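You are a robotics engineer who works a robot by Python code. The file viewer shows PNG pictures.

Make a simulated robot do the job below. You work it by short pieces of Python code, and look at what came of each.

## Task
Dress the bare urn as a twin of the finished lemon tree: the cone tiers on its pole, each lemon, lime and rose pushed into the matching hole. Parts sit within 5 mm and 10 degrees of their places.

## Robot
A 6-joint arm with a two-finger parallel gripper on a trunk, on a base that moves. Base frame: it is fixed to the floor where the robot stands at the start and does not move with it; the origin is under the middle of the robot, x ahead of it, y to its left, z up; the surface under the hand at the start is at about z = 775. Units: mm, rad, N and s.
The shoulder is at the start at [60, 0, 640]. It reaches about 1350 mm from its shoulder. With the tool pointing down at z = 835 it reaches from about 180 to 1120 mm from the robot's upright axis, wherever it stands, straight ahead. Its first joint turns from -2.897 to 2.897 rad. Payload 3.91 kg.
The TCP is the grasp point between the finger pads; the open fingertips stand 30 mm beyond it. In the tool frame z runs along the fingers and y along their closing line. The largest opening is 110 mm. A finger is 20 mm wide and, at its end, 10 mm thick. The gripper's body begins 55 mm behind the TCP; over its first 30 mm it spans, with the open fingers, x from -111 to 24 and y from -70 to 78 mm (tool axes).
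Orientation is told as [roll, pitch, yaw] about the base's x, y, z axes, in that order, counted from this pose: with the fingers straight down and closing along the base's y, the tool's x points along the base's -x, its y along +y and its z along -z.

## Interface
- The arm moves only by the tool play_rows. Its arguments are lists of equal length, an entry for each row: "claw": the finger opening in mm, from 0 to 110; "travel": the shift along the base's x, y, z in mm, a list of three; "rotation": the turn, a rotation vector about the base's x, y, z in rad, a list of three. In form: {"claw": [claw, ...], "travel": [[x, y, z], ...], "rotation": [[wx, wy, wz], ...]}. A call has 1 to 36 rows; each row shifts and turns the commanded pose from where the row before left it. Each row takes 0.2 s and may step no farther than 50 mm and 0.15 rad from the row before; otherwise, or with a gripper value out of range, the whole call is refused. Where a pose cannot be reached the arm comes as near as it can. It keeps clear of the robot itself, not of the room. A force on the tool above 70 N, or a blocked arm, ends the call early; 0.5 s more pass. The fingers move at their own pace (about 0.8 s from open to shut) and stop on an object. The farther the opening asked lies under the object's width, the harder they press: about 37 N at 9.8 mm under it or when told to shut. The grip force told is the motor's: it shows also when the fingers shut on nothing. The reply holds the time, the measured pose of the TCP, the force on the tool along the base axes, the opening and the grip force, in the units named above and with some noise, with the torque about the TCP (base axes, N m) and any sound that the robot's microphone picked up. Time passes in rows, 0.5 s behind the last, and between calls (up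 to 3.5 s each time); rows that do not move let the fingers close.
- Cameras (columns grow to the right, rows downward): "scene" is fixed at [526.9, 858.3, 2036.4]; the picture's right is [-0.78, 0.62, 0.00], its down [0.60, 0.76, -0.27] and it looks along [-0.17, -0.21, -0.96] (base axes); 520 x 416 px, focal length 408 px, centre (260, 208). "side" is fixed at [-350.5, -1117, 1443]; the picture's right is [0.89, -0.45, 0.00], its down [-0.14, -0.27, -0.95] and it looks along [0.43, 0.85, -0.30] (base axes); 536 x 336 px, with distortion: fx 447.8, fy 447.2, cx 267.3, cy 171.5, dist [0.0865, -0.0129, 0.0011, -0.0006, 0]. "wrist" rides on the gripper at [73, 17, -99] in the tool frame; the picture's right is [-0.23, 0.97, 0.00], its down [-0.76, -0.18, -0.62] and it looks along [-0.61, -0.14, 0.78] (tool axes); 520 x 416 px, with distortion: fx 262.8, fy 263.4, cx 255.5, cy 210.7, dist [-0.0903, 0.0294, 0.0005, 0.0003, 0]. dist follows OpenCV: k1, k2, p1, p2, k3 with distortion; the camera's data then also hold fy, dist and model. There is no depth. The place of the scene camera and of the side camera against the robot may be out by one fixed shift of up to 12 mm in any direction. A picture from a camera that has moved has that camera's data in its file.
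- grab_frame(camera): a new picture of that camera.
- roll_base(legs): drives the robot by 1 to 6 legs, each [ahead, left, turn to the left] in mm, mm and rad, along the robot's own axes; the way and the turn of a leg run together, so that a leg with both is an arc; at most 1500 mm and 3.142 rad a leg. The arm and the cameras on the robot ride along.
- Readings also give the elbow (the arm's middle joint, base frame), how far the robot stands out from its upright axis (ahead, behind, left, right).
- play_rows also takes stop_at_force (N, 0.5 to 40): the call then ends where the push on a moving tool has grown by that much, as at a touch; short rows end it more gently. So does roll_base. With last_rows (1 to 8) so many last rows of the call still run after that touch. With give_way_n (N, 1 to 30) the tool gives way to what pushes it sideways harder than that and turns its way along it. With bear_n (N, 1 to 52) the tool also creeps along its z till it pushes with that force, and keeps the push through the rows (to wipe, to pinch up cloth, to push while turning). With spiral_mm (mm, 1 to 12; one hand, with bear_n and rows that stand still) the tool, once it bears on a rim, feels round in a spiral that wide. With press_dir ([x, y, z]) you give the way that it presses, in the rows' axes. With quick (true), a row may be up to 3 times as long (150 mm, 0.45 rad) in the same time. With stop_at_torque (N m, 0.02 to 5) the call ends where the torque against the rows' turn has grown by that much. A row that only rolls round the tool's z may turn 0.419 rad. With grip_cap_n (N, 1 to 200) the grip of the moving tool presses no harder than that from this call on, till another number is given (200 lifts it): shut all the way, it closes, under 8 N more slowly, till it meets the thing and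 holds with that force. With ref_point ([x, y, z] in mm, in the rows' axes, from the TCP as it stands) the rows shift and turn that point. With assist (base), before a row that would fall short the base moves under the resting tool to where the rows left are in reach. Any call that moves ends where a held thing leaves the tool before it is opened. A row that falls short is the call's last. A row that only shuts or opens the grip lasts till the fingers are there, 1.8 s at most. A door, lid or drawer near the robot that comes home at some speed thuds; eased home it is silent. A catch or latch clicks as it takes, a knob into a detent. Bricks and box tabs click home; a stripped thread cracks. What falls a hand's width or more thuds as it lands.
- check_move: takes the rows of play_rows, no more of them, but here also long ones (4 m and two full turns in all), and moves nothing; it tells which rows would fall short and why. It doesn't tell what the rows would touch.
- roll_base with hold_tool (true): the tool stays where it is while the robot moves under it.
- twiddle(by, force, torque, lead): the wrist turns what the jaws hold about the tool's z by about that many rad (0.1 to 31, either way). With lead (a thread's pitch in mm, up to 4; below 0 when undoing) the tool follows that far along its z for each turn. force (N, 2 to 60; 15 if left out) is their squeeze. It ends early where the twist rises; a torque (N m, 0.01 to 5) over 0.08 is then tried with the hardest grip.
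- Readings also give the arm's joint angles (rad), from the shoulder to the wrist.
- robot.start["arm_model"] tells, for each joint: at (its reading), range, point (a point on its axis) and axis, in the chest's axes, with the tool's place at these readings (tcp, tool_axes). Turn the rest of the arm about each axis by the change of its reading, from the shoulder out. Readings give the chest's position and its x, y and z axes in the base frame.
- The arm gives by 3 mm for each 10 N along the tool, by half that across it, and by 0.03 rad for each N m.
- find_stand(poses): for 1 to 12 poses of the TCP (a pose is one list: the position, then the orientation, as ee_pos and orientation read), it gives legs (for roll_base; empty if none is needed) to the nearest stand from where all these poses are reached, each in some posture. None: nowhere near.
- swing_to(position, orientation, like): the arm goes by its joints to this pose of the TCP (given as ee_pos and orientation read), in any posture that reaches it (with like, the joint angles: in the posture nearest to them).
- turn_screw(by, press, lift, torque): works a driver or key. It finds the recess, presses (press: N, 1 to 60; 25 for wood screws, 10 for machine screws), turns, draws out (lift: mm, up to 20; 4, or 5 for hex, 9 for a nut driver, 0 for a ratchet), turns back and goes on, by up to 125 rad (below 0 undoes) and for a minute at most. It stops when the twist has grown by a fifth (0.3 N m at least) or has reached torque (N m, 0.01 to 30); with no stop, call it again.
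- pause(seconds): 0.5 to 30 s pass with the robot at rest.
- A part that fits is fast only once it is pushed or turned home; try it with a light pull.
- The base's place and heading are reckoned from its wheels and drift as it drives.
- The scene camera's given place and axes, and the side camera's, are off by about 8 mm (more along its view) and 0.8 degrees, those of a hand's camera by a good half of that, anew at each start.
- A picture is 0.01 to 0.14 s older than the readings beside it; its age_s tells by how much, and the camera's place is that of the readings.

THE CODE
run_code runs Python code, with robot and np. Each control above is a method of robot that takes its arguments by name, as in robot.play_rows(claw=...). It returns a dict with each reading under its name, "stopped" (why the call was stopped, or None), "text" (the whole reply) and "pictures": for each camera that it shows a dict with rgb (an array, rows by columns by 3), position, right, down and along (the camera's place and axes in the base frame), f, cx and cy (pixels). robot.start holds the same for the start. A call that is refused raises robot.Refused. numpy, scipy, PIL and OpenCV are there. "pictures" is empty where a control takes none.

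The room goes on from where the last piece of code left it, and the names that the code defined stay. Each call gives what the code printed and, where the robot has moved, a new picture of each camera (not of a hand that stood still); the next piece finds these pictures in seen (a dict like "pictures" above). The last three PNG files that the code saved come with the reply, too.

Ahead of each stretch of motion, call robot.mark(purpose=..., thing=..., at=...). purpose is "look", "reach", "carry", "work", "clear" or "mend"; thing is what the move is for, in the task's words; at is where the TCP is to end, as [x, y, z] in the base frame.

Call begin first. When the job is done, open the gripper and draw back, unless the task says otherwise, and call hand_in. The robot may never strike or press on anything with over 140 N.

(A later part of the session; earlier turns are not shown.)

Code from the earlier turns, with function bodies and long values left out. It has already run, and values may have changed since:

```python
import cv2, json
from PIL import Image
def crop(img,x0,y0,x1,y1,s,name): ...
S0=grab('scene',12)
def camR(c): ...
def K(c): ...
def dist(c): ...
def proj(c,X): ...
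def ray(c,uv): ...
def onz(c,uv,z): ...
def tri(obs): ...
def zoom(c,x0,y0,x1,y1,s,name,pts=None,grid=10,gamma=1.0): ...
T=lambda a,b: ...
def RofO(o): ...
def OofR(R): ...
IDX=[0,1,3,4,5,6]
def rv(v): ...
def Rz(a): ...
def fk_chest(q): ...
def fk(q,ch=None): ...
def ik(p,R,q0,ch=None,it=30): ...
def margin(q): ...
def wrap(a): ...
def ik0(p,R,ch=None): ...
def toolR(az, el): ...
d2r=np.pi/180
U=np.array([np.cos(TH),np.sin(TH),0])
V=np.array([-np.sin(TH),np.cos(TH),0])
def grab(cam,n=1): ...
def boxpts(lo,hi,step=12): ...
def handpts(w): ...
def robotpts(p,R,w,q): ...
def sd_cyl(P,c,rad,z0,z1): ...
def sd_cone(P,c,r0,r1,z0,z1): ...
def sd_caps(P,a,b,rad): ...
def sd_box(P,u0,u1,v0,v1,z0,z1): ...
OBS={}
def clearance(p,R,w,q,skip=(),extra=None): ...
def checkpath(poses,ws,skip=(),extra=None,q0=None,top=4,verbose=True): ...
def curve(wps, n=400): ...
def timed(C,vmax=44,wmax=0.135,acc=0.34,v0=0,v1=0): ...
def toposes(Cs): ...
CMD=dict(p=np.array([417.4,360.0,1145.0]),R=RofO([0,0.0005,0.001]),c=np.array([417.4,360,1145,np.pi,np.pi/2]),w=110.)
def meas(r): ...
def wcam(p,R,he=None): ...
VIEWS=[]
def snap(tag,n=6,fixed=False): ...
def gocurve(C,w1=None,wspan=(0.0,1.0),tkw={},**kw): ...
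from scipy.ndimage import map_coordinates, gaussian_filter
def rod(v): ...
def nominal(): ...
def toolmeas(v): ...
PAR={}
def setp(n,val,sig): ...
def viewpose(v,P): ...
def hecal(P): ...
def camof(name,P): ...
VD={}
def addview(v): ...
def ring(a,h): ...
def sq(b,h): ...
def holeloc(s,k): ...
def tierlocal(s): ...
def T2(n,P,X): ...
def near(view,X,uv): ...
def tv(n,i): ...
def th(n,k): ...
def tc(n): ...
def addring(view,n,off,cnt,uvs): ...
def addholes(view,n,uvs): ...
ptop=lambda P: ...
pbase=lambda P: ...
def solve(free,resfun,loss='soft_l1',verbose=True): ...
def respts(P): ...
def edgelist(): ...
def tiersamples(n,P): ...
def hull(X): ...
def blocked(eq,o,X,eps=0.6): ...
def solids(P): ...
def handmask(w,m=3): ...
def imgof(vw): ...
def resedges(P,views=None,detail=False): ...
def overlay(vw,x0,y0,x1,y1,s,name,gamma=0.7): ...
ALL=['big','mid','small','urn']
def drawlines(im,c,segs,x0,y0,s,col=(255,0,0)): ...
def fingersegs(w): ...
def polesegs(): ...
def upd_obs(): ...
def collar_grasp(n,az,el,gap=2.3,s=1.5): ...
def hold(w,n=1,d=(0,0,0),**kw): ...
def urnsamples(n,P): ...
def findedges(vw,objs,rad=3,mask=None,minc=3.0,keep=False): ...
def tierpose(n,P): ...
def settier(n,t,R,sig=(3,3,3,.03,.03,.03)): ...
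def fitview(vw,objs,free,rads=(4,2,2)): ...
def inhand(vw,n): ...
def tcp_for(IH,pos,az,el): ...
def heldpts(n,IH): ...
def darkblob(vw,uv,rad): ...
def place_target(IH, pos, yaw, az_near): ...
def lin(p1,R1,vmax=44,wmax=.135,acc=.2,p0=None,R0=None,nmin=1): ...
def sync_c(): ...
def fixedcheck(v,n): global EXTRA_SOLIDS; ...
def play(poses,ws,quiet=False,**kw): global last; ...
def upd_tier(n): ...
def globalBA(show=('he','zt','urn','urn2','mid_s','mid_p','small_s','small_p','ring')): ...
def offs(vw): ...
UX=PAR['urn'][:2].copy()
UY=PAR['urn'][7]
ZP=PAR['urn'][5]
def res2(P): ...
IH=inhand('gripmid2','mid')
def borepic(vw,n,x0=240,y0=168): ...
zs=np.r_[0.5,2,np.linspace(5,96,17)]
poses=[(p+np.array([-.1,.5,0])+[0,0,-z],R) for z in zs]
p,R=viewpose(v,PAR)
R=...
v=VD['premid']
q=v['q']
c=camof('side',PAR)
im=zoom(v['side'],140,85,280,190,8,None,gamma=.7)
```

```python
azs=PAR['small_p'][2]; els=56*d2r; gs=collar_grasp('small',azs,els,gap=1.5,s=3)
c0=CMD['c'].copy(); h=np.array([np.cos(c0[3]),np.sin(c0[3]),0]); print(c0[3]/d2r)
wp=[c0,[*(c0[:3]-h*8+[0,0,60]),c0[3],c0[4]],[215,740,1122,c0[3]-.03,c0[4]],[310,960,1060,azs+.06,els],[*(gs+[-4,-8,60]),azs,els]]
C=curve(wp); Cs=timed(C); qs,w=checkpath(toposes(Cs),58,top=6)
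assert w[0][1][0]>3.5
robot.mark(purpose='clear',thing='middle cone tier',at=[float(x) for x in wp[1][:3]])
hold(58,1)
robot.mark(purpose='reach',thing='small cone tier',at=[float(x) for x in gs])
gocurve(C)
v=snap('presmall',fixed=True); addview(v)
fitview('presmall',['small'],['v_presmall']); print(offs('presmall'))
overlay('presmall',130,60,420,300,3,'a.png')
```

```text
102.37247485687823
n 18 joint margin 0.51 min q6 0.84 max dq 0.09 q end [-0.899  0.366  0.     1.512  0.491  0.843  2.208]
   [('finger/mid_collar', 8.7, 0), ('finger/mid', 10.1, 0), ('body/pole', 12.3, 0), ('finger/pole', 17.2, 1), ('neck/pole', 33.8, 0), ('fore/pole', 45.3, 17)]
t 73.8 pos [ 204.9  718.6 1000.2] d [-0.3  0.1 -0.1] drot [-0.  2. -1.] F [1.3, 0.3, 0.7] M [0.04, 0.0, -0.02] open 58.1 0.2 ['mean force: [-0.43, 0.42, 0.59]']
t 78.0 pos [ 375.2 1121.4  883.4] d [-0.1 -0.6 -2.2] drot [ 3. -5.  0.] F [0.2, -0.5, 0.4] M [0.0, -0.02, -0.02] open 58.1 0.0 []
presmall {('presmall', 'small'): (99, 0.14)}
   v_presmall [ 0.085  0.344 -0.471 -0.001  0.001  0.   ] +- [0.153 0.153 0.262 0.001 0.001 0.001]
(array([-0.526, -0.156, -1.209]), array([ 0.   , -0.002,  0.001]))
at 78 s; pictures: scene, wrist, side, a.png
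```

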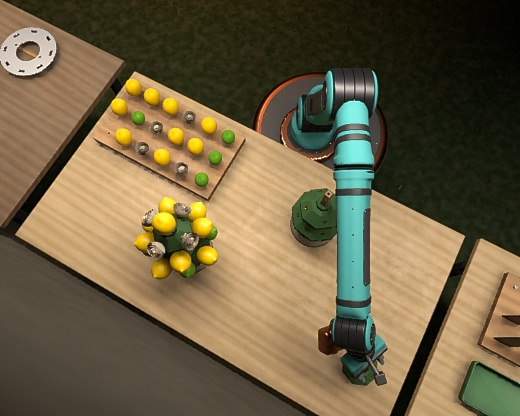

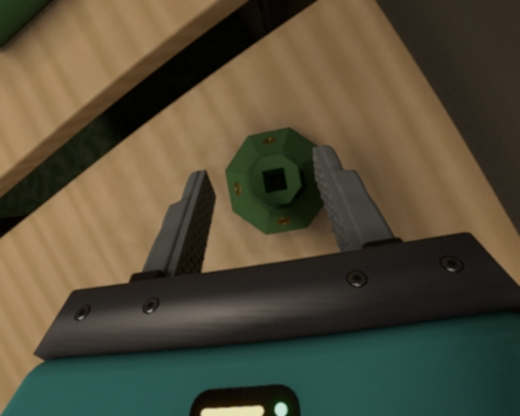

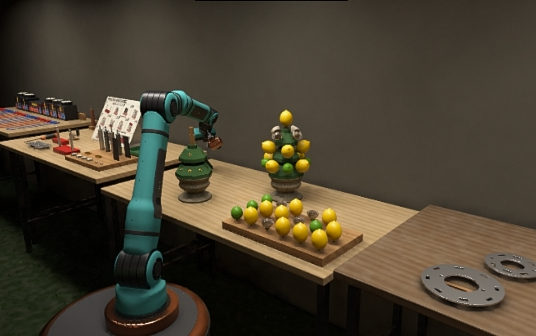

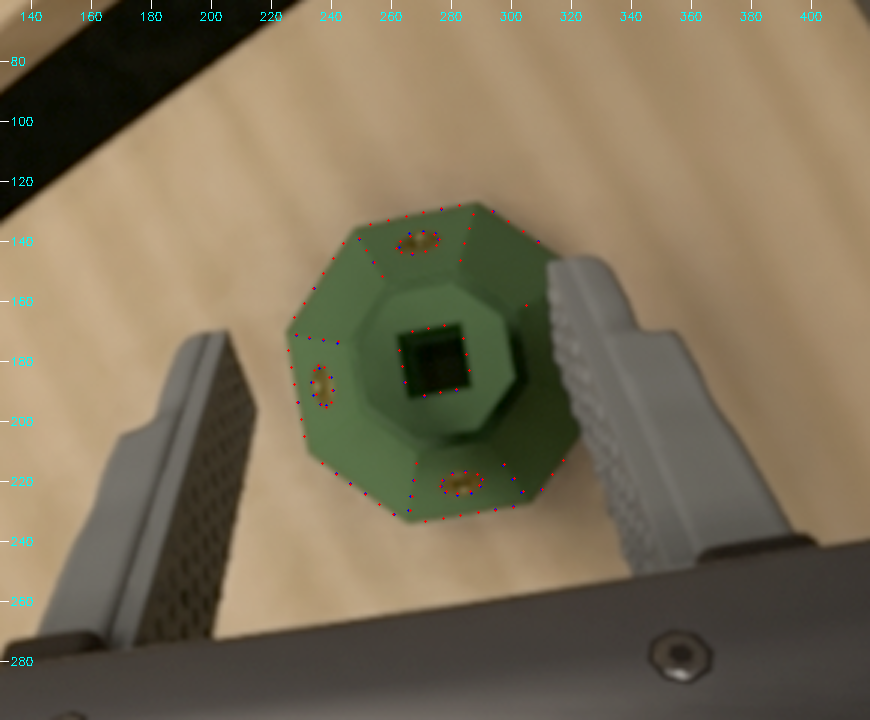

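```python
o=offs('presmall')[0]; gs=collar_grasp('small',azs,els,gap=1.5,s=3)
C=curve([CMD['c'],[*(gs-o+[-.3,-.5,16]),azs,els],[*(gs-o),azs,els]])
gocurve(C,w1=52,wspan=(0,.7),tkw=dict(acc=.15))
v=snap('atsmall'); addview(v); fitview('atsmall',['small'],['v_atsmall'])
p,R=viewpose(v,PAR); e=R.T@(tc('small')(PAR)-p); gap=(p+R@[-10,0,30])[2]-PAR['zt'][0]-PAR['small_s'][3]; print('collar top centre in tool',e,'gap',gap)
nm,md=resedges(PAR,['atsmall'],True)['atsmall','small']
if nm>50 and md<.5 and abs(e[1])<3 and -.5<gap<4:
    hold(26,3,R[:,1]*e[1]+[0,0,np.clip(1.3-gap,-2,2)])
    v=snap('gripsmall'); addview(v); settier('small',*tierpose('small',PAR),sig=(1,1,.3,.001,.001,.03)); fitview('gripsmall',['small'],['v_gripsmall','small_w'])
    IH=inhand('gripsmall','small'); print(IH)
    overlay('gripsmall',170,90,370,280,5,'a.png')
```

```text
t 79.7 pos [ 379.9 1131.9  825.9] d [ 0.1  1.7 -0.9] drot [-4. -0.  5.] F [-0.7, 0.1, 1.3] M [-0.04, -0.05, -0.01] open 52.5 0.0 []
atsmall {('atsmall', 'small'): (77, 0.23)}
   v_atsmall [ 1.09   0.252 -0.913 -0.     0.001 -0.   ] +- [0.071 0.081 0.205 0.001 0.001 0.001]
collar top centre in tool [-7.465 -0.273 18.209] gap 1.2612520290623763
t 80.6 pos [ 380.1 1131.8  826.1] d [ 0.5  1.6 -0.8] drot [-4.  1.  4.] F [-0.3, -0.2, 0.2] M [0.03, 0.0, 0.02] open 37.5 37.0 []
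gripsmall {('gripsmall', 'small'): (68, 0.23)}
   v_gripsmall [ 0.148  0.004 -0.953 -0.     0.    -0.   ] +- [0.515 0.515 0.323 0.001 0.001 0.001]
   small_w [ 378.833 1135.498  739.771    0.      -0.       1.583] +- [0.52  0.519 0.272 0.001 0.001 0.003]
(array([-44.193,   0.181,  73.702]), array([[ 0.831,  0.001,  0.556],
       [ 0.003, -1.   , -0.002],
       [ 0.556,  0.003, -0.831]]))
at 81 s; pictures: scene, wrist, side, a.png
```

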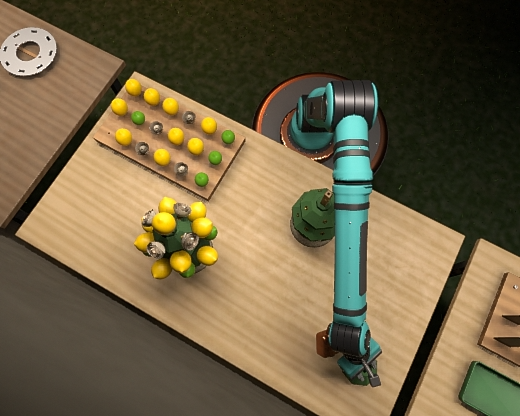

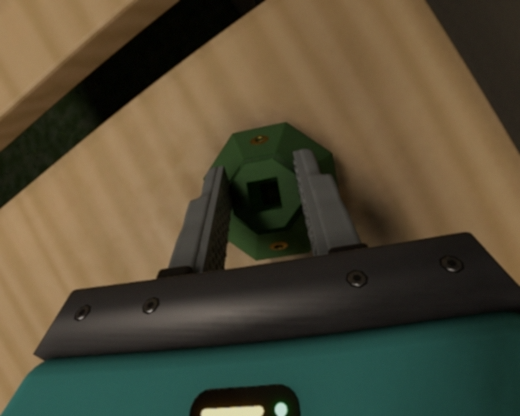

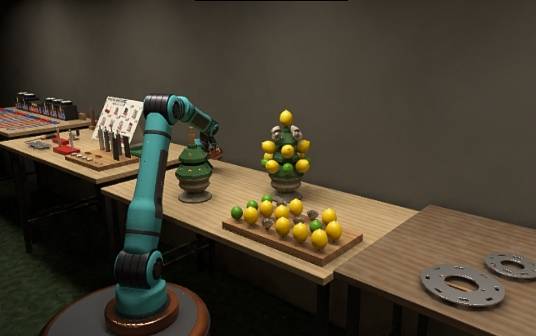

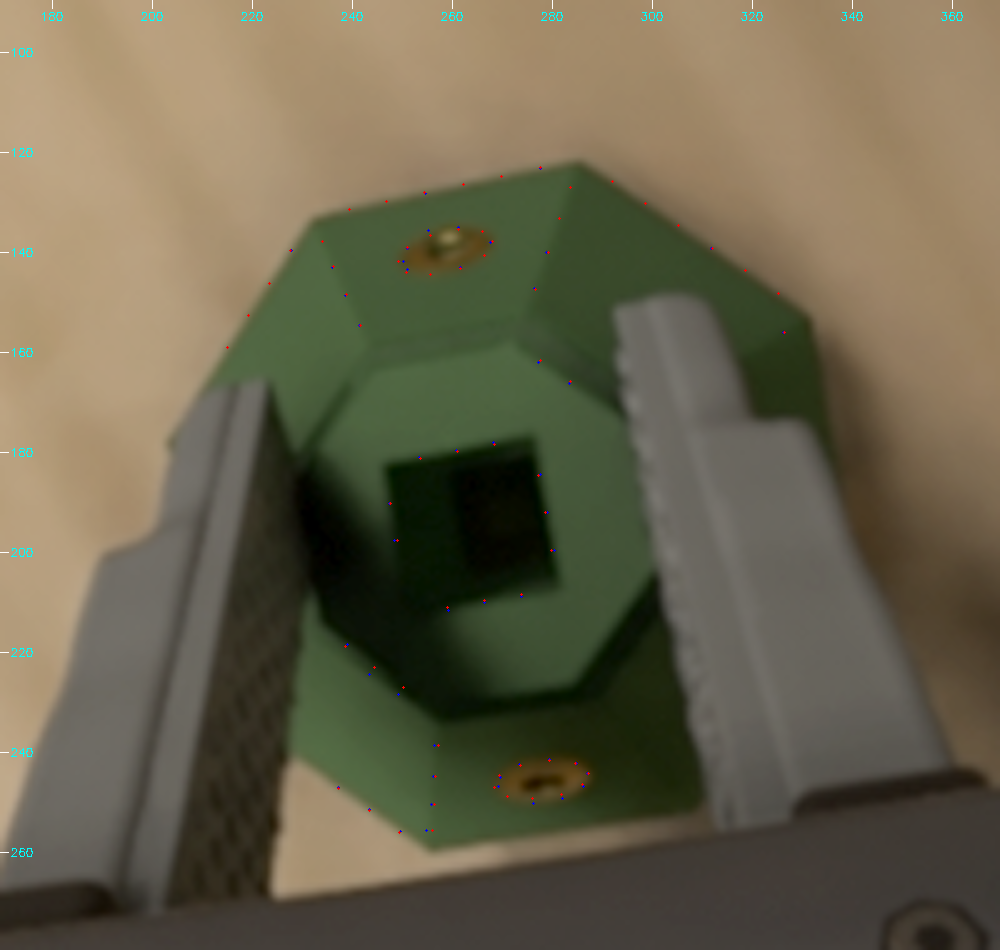

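```python
for k in('small','small_skirt','small_collar'): OBS.pop(k,None)
azp=UY+.5*np.pi; UX=np.array([203.4,724.1])
C=curve([CMD['c'],[*(CMD['p']+[-4,-10,60]),azs+.02,els],[*tcp_for(IH,[290,920,1040],azp-.06,els),azp-.06,els],[*tcp_for(IH,[UX[0]+22,UX[1]+55,ZP+22],azp,els),azp,els],[*(tcp_for(IH,[*UX,ZP+8],azp,els)-[1,0,-1.5]),azp,els]])
qs,w=checkpath(toposes(timed(C,acc=.2)),37.7,extra=heldpts('small',IH),top=4)
assert min(margin(q) for q in qs)>.04 and w[0][1][0]>4
robot.mark(purpose='carry',thing='small cone tier',at=[float(x) for x in tcp_for(IH,[*UX,983],azp,els)])
gocurve(C,tkw=dict(acc=.2))
v=snap('small_over',n=12,fixed=True); addview(v)
p,R=viewpose(v,PAR); settier('small',p+R@IH[0],R@IH[1])
fitview('small_over',ALL,['v_small_over','small_w']); print(inhand('small_over','small')); fw=fixedcheck(v,'small'); print(UX,ZP,UY)
borepic('small_over','small',241,171)
```

```text
n 19 joint margin 0.54 min q6 0.77 max dq 0.06 q end [-0.57  -0.302  0.     1.765  0.555  1.466  1.929]
   [('held/table', 6.1, 0), ('held/pole', 15.6, 16), ('fore/pole', 24.1, 0), ('finger/table', 61.7, 0)]
t 85.4 pos [ 202.1  720.2 1155.5] d [-1.1  0.6  0.4] drot [-0.  5.  1.] F [-0.2, -0.1, -1.2] M [-0.03, -0.02, 0.01] open 37.5 36.9 []
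small_over {('small_over', 'small'): (66, 0.22)}
   v_small_over [-0.002  0.003 -0.002  0.     0.    -0.   ] +- [0.588 0.588 0.588 0.001 0.001 0.001]
   small_w [ 201.288  724.931 1070.108    0.002    0.004    1.787] +- [0.611 0.606 0.638 0.002 0.003 0.003]
(array([-44.246,   0.217,  73.615]), array([[ 0.831, -0.001,  0.557],
       [ 0.001, -1.   , -0.002],
       [ 0.557,  0.002, -0.831]]))
fixed cams: [ 200.558  725.079 1067.589    0.003    0.004    1.787] [0.314 0.241 0.233 0.002 0.002 0.006] {('scene', 'small'): (31, 0.12), ('side', 'small'): (77, 0.17)}
[203.4 724.1] 1059.832237332246 0.2146658068989465
at 85 s; pictures: scene, wrist, side, a.png, b.png
```

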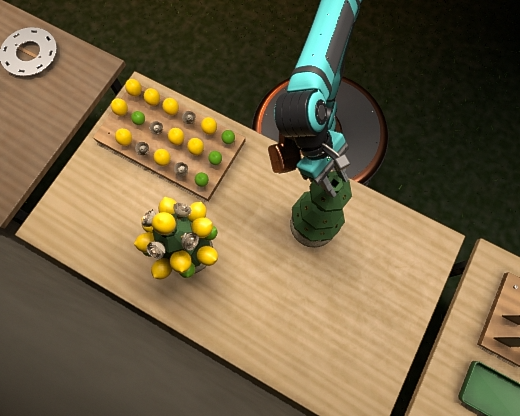

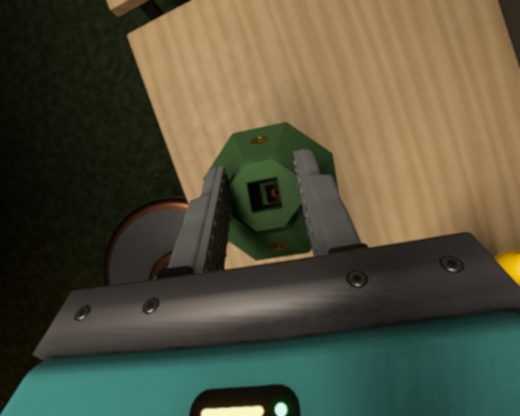

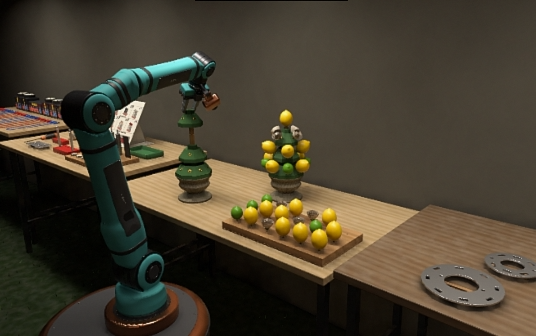

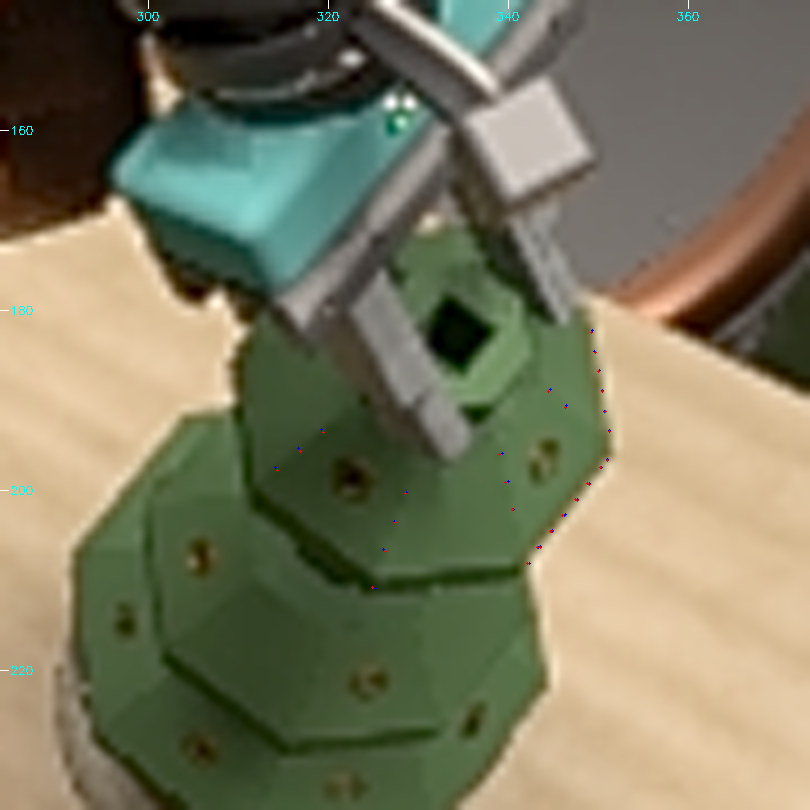

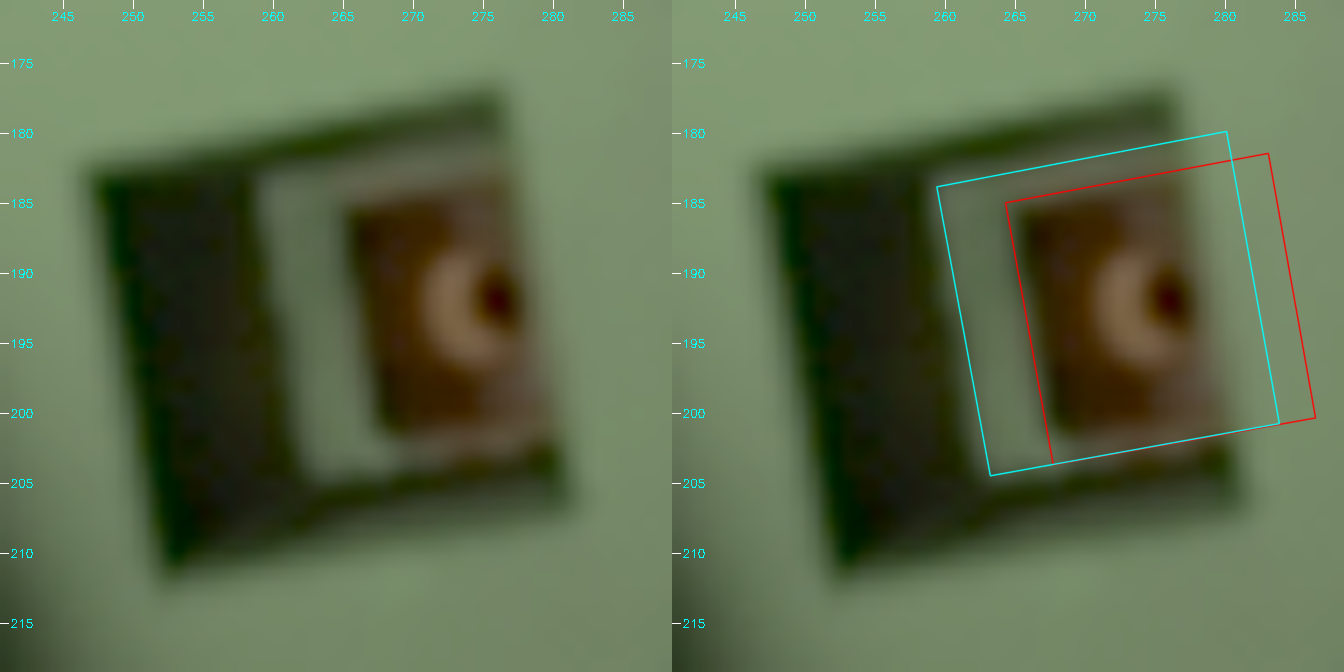

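```python
pe=onz(camof('small_over',PAR),[(275.0,192.3)],ZP)[0]; d=np.r_[pe[:2]-PAR['small_w'][:2],0]; print(pe,d)
p=CMD['p'].copy(); R=CMD['R'].copy()
w=-np.array([PAR['small_w'][3],PAR['small_w'][4],0])*.7; R1=rod(w)@R; dd=d-(R1@IH[0]-R@IH[0])*[1,1,0]
zs=np.r_[1,3,6,9,12,np.linspace(16,91,15)]
poses=[(p+dd+[0,0,-z],R1) for z in zs]
r=play(poses,26,stop_at_force=9,give_way_n=1.5); sync_c()
v=snap('small_down',n=8,fixed=True); addview(v)
p,R=viewpose(v,PAR); settier('small',p+R@IH[0],R@IH[1])
fitview('small_down',ALL,['v_small_down','small_w']); fw=fixedcheck(v,'small')
zoom(v['side'],160,100,320,205,7,'b.png',gamma=.7)
```

```text
[ 203.404  724.795 1059.832] [ 2.116 -0.136  0.   ]
STOP: stopped in row 17: the force on the tool changed by as much as was asked; the commanded pose now lies on the row's line, as far along as the tool got
t 89.4 pos [ 203.6  720.4 1094. ] d [0. 0. 0.] drot [0. 0. 0.] F [2.5, -2.2, -3.5] M [-0.06, -0.05, -0.01] open 37.5 36.8 ["stopped in row 17: the force on the tool changed by as much as was asked; the commanded pose now lies on the row's line, as far along as the tool got"]
small_down {('small_down', 'small'): (67, 0.27)}
   v_small_down [-0.005  0.005  0.012  0.     0.    -0.   ] +- [0.588 0.588 0.588 0.001 0.001 0.001]
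   small_w [ 202.915  724.734 1008.018   -0.      -0.015    1.785] +- [0.611 0.606 0.637 0.002 0.003 0.003]
fixed cams: [ 202.95   724.5   1005.663    0.      -0.015    1.787] [0.333 0.373 0.257 0.002 0.002 0.007] {('scene', 'small'): (25, 0.21), ('side', 'small'): (78, 0.15)}
at 89 s; pictures: scene, wrist, side, a.png, b.png
```

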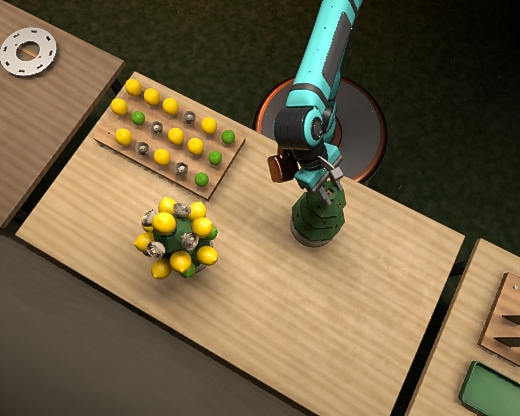

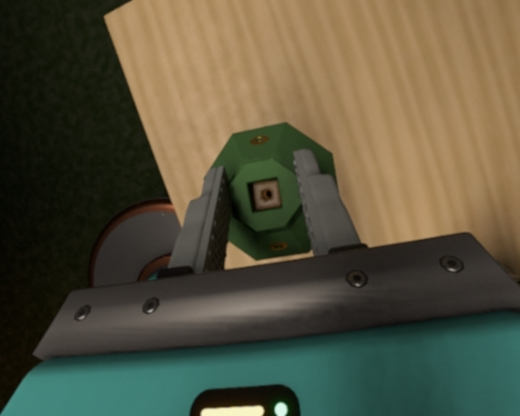

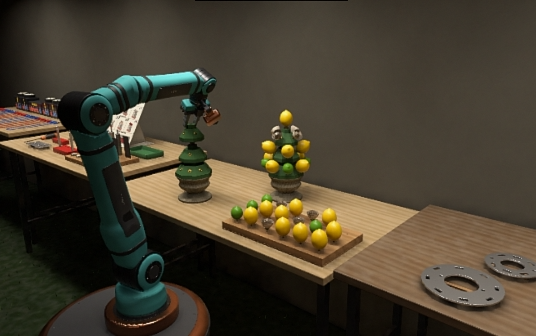

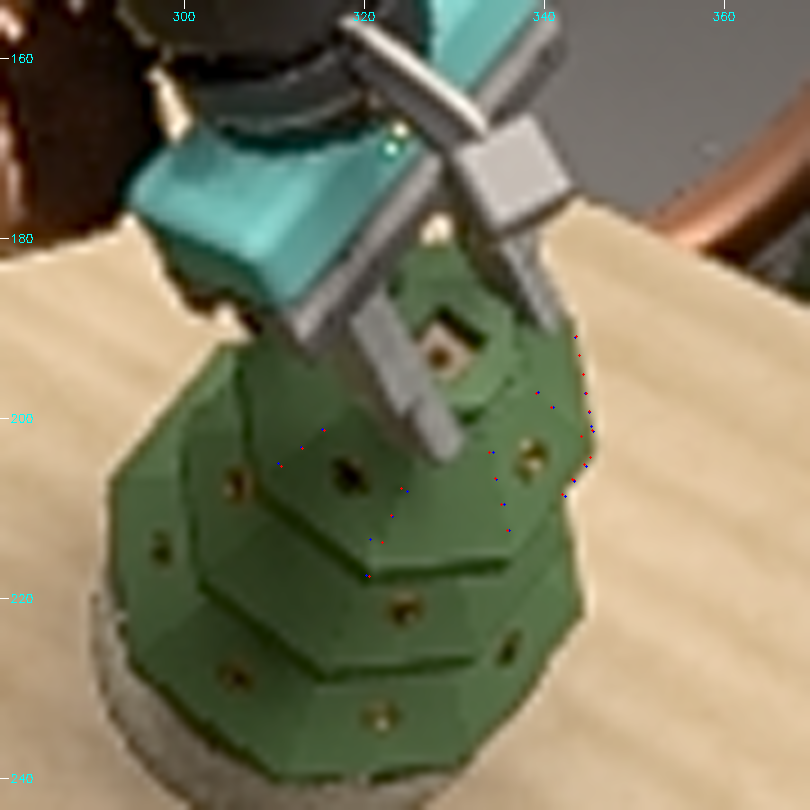

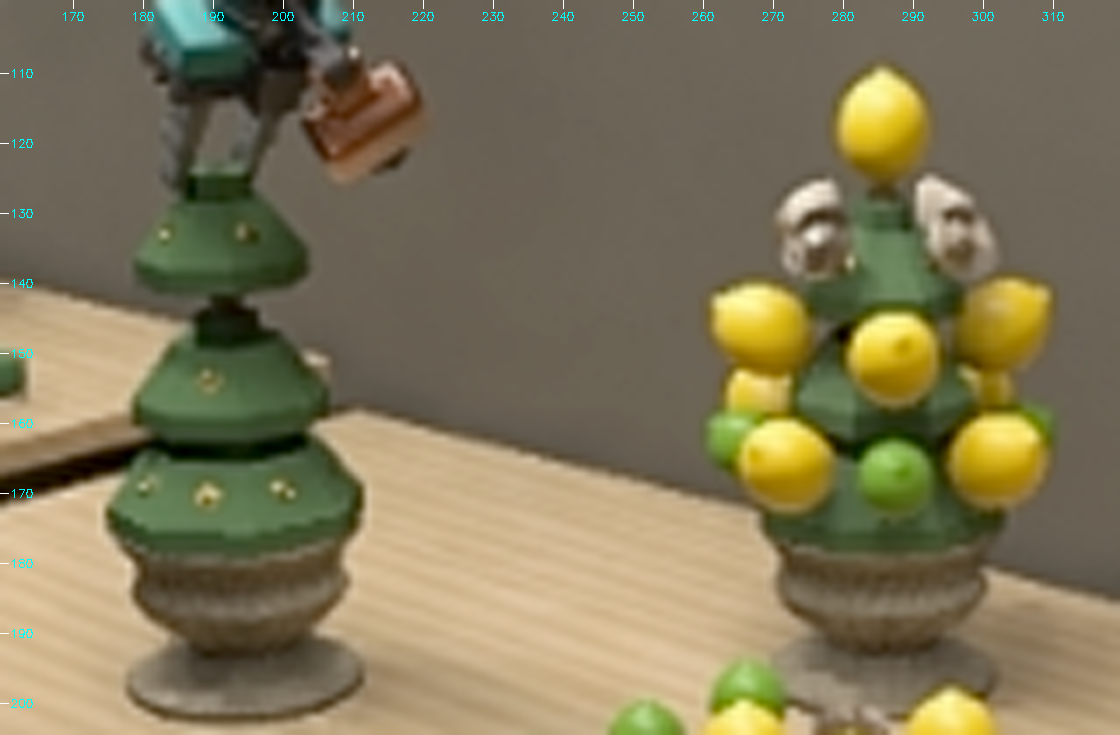

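```python
p=CMD['p'].copy(); R=CMD['R'].copy()
R1=rod([0,0.011,0])@R
zs=np.r_[0,1.5,4,8,12,16,20,24,27]
poses=[(p+np.array([.8,-.4,0])+[0,0,-z],R1) for z in zs]
r=play(poses,26,stop_at_force=10,give_way_n=2); sync_c()
v=snap('small_down2',n=8,fixed=True); addview(v)
p,R=viewpose(v,PAR); settier('small',p+R@IH[0],R@IH[1])
fitview('small_down2',ALL,['v_small_down2','small_w']); fw=fixedcheck(v,'small')
zoom(v['side'],160,100,320,205,7,'b.png',gamma=.7)
```

```text
STOP: stopped in row 9: the force on the tool changed by as much as was asked; the commanded pose now lies on the row's line, as far along as the tool got
t 91.9 pos [ 205.4  720.7 1072.8] d [0. 0. 0.] drot [0. 0. 0.] F [2.7, -0.8, 0.7] M [-0.02, -0.03, 0.01] open 37.5 37.4 ["stopped in row 9: the force on the tool changed by as much as was asked; the commanded pose now lies on the row's line, as far along as the tool got"]
small_down2 {('small_down2', 'small'): (58, 0.22), ('small_down2', 'urn'): (20, 0.15)}
   v_small_down2 [-0.387 -0.269 -0.143 -0.     0.     0.   ] +- [0.079 0.063 0.468 0.001 0.001 0.001]
   small_w [203.566 724.778 987.193   0.008  -0.002   1.783] +- [0.18  0.148 0.529 0.002 0.004 0.003]
fixed cams: [202.623 724.481 984.927   0.008  -0.002   1.783] [0.331 0.446 0.266 0.002 0.002 0.007] {('scene', 'small'): (21, 0.13), ('side', 'small'): (75, 0.18)}
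at 92 s; pictures: scene, wrist, side, a.png, b.png
```

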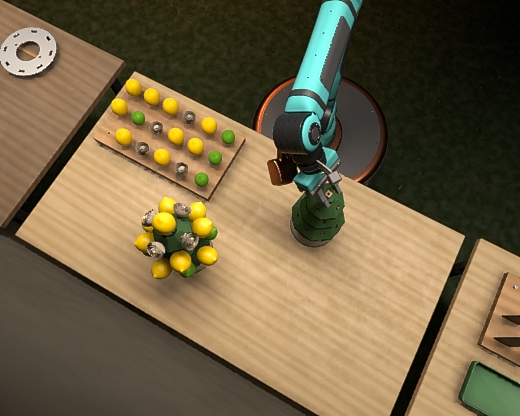

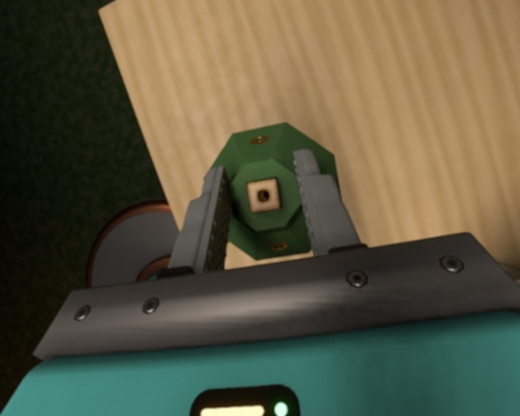

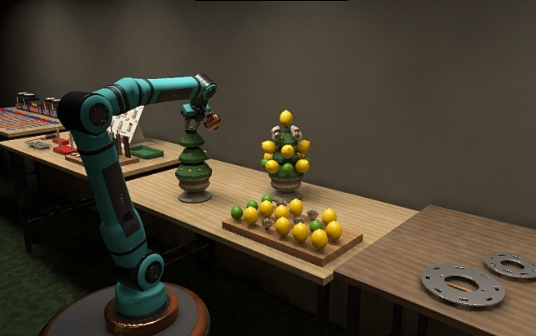

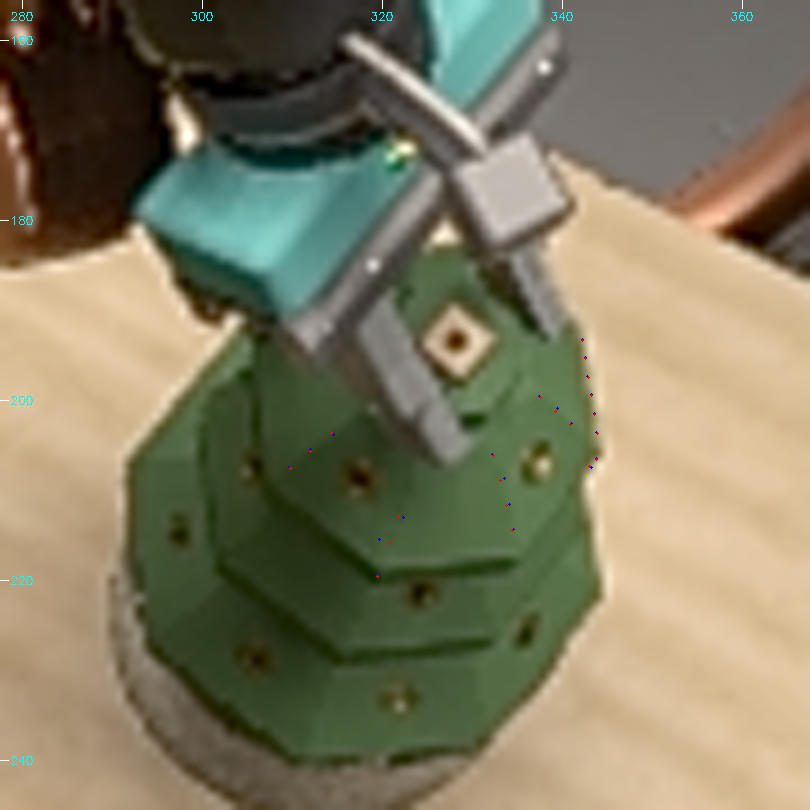

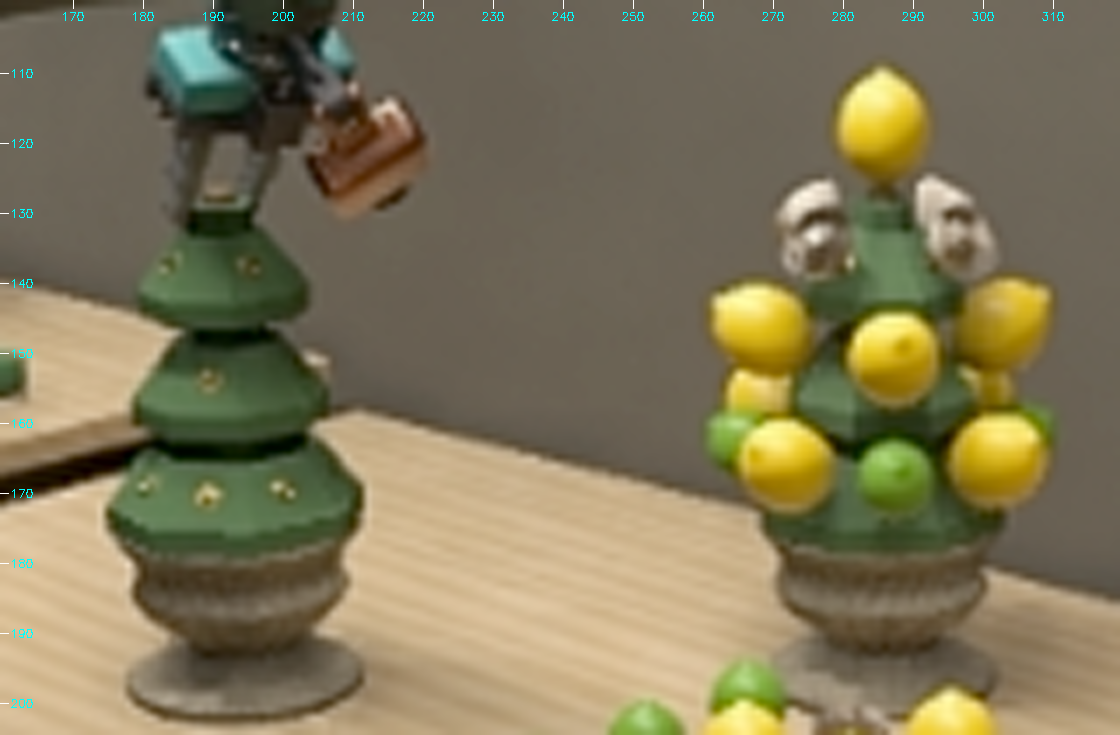

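```python
# rack slots: row 0 is nearest the robot's side, column 0 the far (right) end
RK={(0,0):('lemon',(132.8,87)),(0,1):('lemon',(151.3,96.3)),(0,2):('lemon',(170.3,106)),(0,3):('rose',(188.5,117.3)),(0,4):('lemon',(208.7,125.2)),(0,5):('lime',(227.8,136.6)),
    (1,0):('lemon',(119,106.5)),(1,1):('lime',(137.8,117.3)),(1,2):('rose',(156,127.3)),(1,3):('lemon',(175.5,135.8)),(1,4):('lemon',(195.3,145.8)),(1,5):('lime',(215,157.3)),
    (2,1):('lemon',(123.2,136.3)),(2,2):('rose',(141.7,147.8)),(2,3):('lemon',(161.6,157)),(2,4):('rose',(181,168.7)),(2,5):('lime',(201.3,179))}
cS=camof('scene',PAR); cD=camof('side',PAR)
print('board corner',tri([(cS,np.array((94,137.5))),(cD,np.array((362.2,233.5)))]),'hole',tri([(cS,np.array((108.5,132.8))),(cD,np.array((347.3,233.3)))]))
Z0={'lemon':810,'lime':801,'rose':800}
for k,(t,uv) in RK.items(): setp('f%d%d'%k,onz(cS,[uv],Z0[t])[0],[6,6,6])
setp('lemon_s',[27,34],[4,5]); setp('lime_s',[21.5,26],[4,5])
def chroma(img,t):
    R_,G_,B_=[img[...,i] for i in range(3)]
    if t=='lemon': return (G_-B_)/(G_+B_+8)
    return (G_-R_)/(G_+R_+8)
def ell_samples(c,ctr,axis,a,b,n=28):
    e1=np.cross(axis,[.3,.5,.81]); e1/=np.linalg.norm(e1); e2=np.cross(axis,e1); A=np.c_[e1*a,e2*a,axis*b]
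    o=np.linalg.solve(A,c['position']-ctr); d=np.linalg.norm(o); u=o/d; f1=np.cross(u,[.1,.2,.97]); f1/=np.linalg.norm(f1); f2=np.cross(u,f1)
    t=np.arange(n)*2*np.pi/n; Q=u/d+np.sqrt(1-1/d**2)*(np.outer(np.cos(t),f1)+np.outer(np.sin(t),f2))
    return Q@A.T+ctr,Q[:,2]
def ell_res(o,D,ctr,axis,a,b):
    M=np.eye(3)/a+np.outer(axis,axis)*(1/b-1/a); oo=M@(o-ctr); dd=D@M; dd/=np.linalg.norm(dd,axis=1,keepdims=True)
    return (np.linalg.norm(oo-(dd@oo)[:,None]*dd,axis=1)-1)*a
def fruit_edges(c,img,ctr,axis,t,M=None,rad=3,n=28,shape=None):
    a,b=PAR[t+'_s'] if shape is None else shape
    if (ctr-c['position'])@c['along']<0.5*np.linalg.norm(ctr-c['position']): return np.zeros((0,2))
    X,zz=ell_samples(c,ctr,axis,a,b,n); uv=proj(c,X); tg=np.roll(uv,-1,0)-np.roll(uv,1,0); tg/=np.linalg.norm(tg,axis=1,keepdims=True); nn=np.c_[-tg[:,1],tg[:,0]]; nn*=np.sign(((uv-uv.mean(0))*nn).sum(1))[:,None]
    H,W=img.shape[:2]; out=[]; s=np.arange(-rad-2.5,rad+2.51,.25)
    for i in range(n):
        if zz[i]>.88 or not(5<uv[i,0]<W-6 and 5<uv[i,1]<H-6): continue
        if M is not None and M[int(uv[i,1]+.5),int(uv[i,0]+.5)]: continue
        pp=uv[i]+s[:,None]*nn[i]; col=np.stack([map_coordinates(img[...,ch],[pp[:,1],pp[:,0]],order=1,mode='nearest') for ch in range(3)],1)
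        ch=chroma(col,t); 
        if t=='lemon':
            if ch[:6].mean()<.55 or ch[-6:].mean()>ch[:6].mean()-.25: continue
            f=col[:,1]-1.5*col[:,2]+.3*(col[:,0]-col[:,1])
        else:
            if ch[:6].mean()<.1 or ch[-6:].mean()>ch[:6].mean()-.12: continue
            f=col[:,1]-col[:,0]*.6-col[:,2]*.6
        g=-gaussian_filter(f,2,order=1,mode='nearest'); j=np.argmax(g*(np.abs(s)<=rad))
        if g[j]<=max(g[j-1],g[j+1]) or g[j]<1: continue
        out.append(uv[i]+(s[j]+.125*(g[j-1]-g[j+1])/(g[j-1]-2*g[j]+g[j+1]))*nn[i])
    return np.array(out).reshape(-1,2)
FIXIMG={'scene':S0,'side':VIEWS[0]['side']}
FV=['scene','side','stand','way1','big_over','big_in','big_sp']
ez=np.array([0,0,1.]); FM={}
keys=[k for k in RK if RK[k][0]!='rose']
for rad in(4,2.5,2):
    for vw in FV:
        c=camof(vw,PAR); M=handmask(VD[vw]['open']) if vw in VD else None
        for k in keys:
            e=fruit_edges(c,imgof(vw),PAR['f%d%d'%k],ez,RK[k][0],M,rad)
            if len(e)>3: FM[vw,k]=e
            else: FM.pop((vw,k),None)
    RAYS={kk:ray(camof(kk[0],PAR),e) for kk,e in FM.items()}
    def resf(P):
        cams={vw:camof(vw,P) for vw in FV}; out=[]
        for (vw,k),e in FM.items():
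            c=cams[vw]; D=RAYS[vw,k] if vw!='stand' else ray(c,e); ctr=P['f%d%d'%k]
            out.append(ell_res(c['position'],D,ctr,ez,*P[RK[k][0]+'_s'])*c['f']/np.linalg.norm(ctr-c['position'])/.4)
        return np.concatenate(out)
    SD=solve(['f%d%d'%k for k in keys]+['lemon_s','lime_s','v_stand'],resf)
print(np.median(np.abs(resf(PAR)))*.4,PAR['lemon_s'],PAR['lime_s'],PAR['v_stand'])
for k in RK: x=PAR['f%d%d'%k]; print(k,RK[k][0],x.round(1),'uv',round(x@U,1),round(x@V,1),SD.get('f%d%d'%k))
zoom(VD['stand'],0,0,320,190,4,'a.png',grid=20,gamma=.7,pts=np.vstack([e for (vw,k),e in FM.items() if vw=='stand']))
zoom(VD['big_sp'],330,0,520,260,4,'b.png',grid=20,gamma=.7,pts=np.vstack([e for (vw,k),e in FM.items() if vw=='big_sp']))
zoom(VD['way1'],0,0,200,330,4,'c.png',grid=20,gamma=.7)
```

```text
board corner (array([592.429,  31.433, 764.455]), [array([-0.31, -0.02]), array([-0.29,  0.08])]) hole (array([543.603,  50.39 , 767.746]), [array([-0.02, -0.01]), array([-0.04,  0.  ])])
0.18792541955004682 [25.181 31.985] [21.753 23.16 ] [-0.607  0.044 -1.051  0.002  0.001 -0.001]
(0, 0) lemon [384.6 -13.5 809.7] uv 349.1 -162.0 [0.255 0.441 0.493]
(0, 1) lemon [355.7  56.7 809.5] uv 349.7 -86.0 [0.231 0.412 0.519]
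(0, 2) lemon [327.1 125.3 809.2] uv 350.1 -11.8 [0.218 0.377 0.534]
(0, 3) rose [303.  191.8 800. ] uv 353.7 58.8 None
(0, 4) lemon [269.9 263.6 809.6] uv 351.2 137.9 [0.353 0.464 0.614]
(0, 5) lime [242.7 330.9 800.6] uv 352.3 210.5 [0.328 0.412 0.509]
(1, 0) lemon [463.   18.6 809.6] uv 433.8 -162.9 [0.253 0.416 0.505]
(1, 1) lime [435.4  87.8 802.5] uv 435.3 -88.5 [0.223 0.411 0.586]
(1, 2) rose [408.9 153.8 800. ] uv 436.5 -17.3 None
(1, 3) lemon [377.1 226.5 809.4] uv 435.5 62.0 [0.208 0.496 1.182]
(1, 4) lemon [348.5 295.4 809.2] uv 436.0 136.6 [0.2   0.28  0.695]
(1, 5) lime [321.3 363.5 802.3] uv 437.4 210.0 [0.174 0.275 0.481]
(2, 1) lemon [512.7 119.7 808.2] uv 518.9 -89.1 [0.259 0.426 0.684]
(2, 2) rose [487.7 185.5 800. ] uv 521.4 -18.8 None
(2, 3) lemon [455.6 258.  807.9] uv 520.0 60.5 [0.218 0.278 0.578]
(2, 4) rose [430.  325.9 800. ] uv 522.9 133.1 None
(2, 5) lime [400.1 395.9 802.5] uv 522.6 209.1 [0.163 0.182 0.348]
at 92 s; pictures: a.png, b.png, c.png
```

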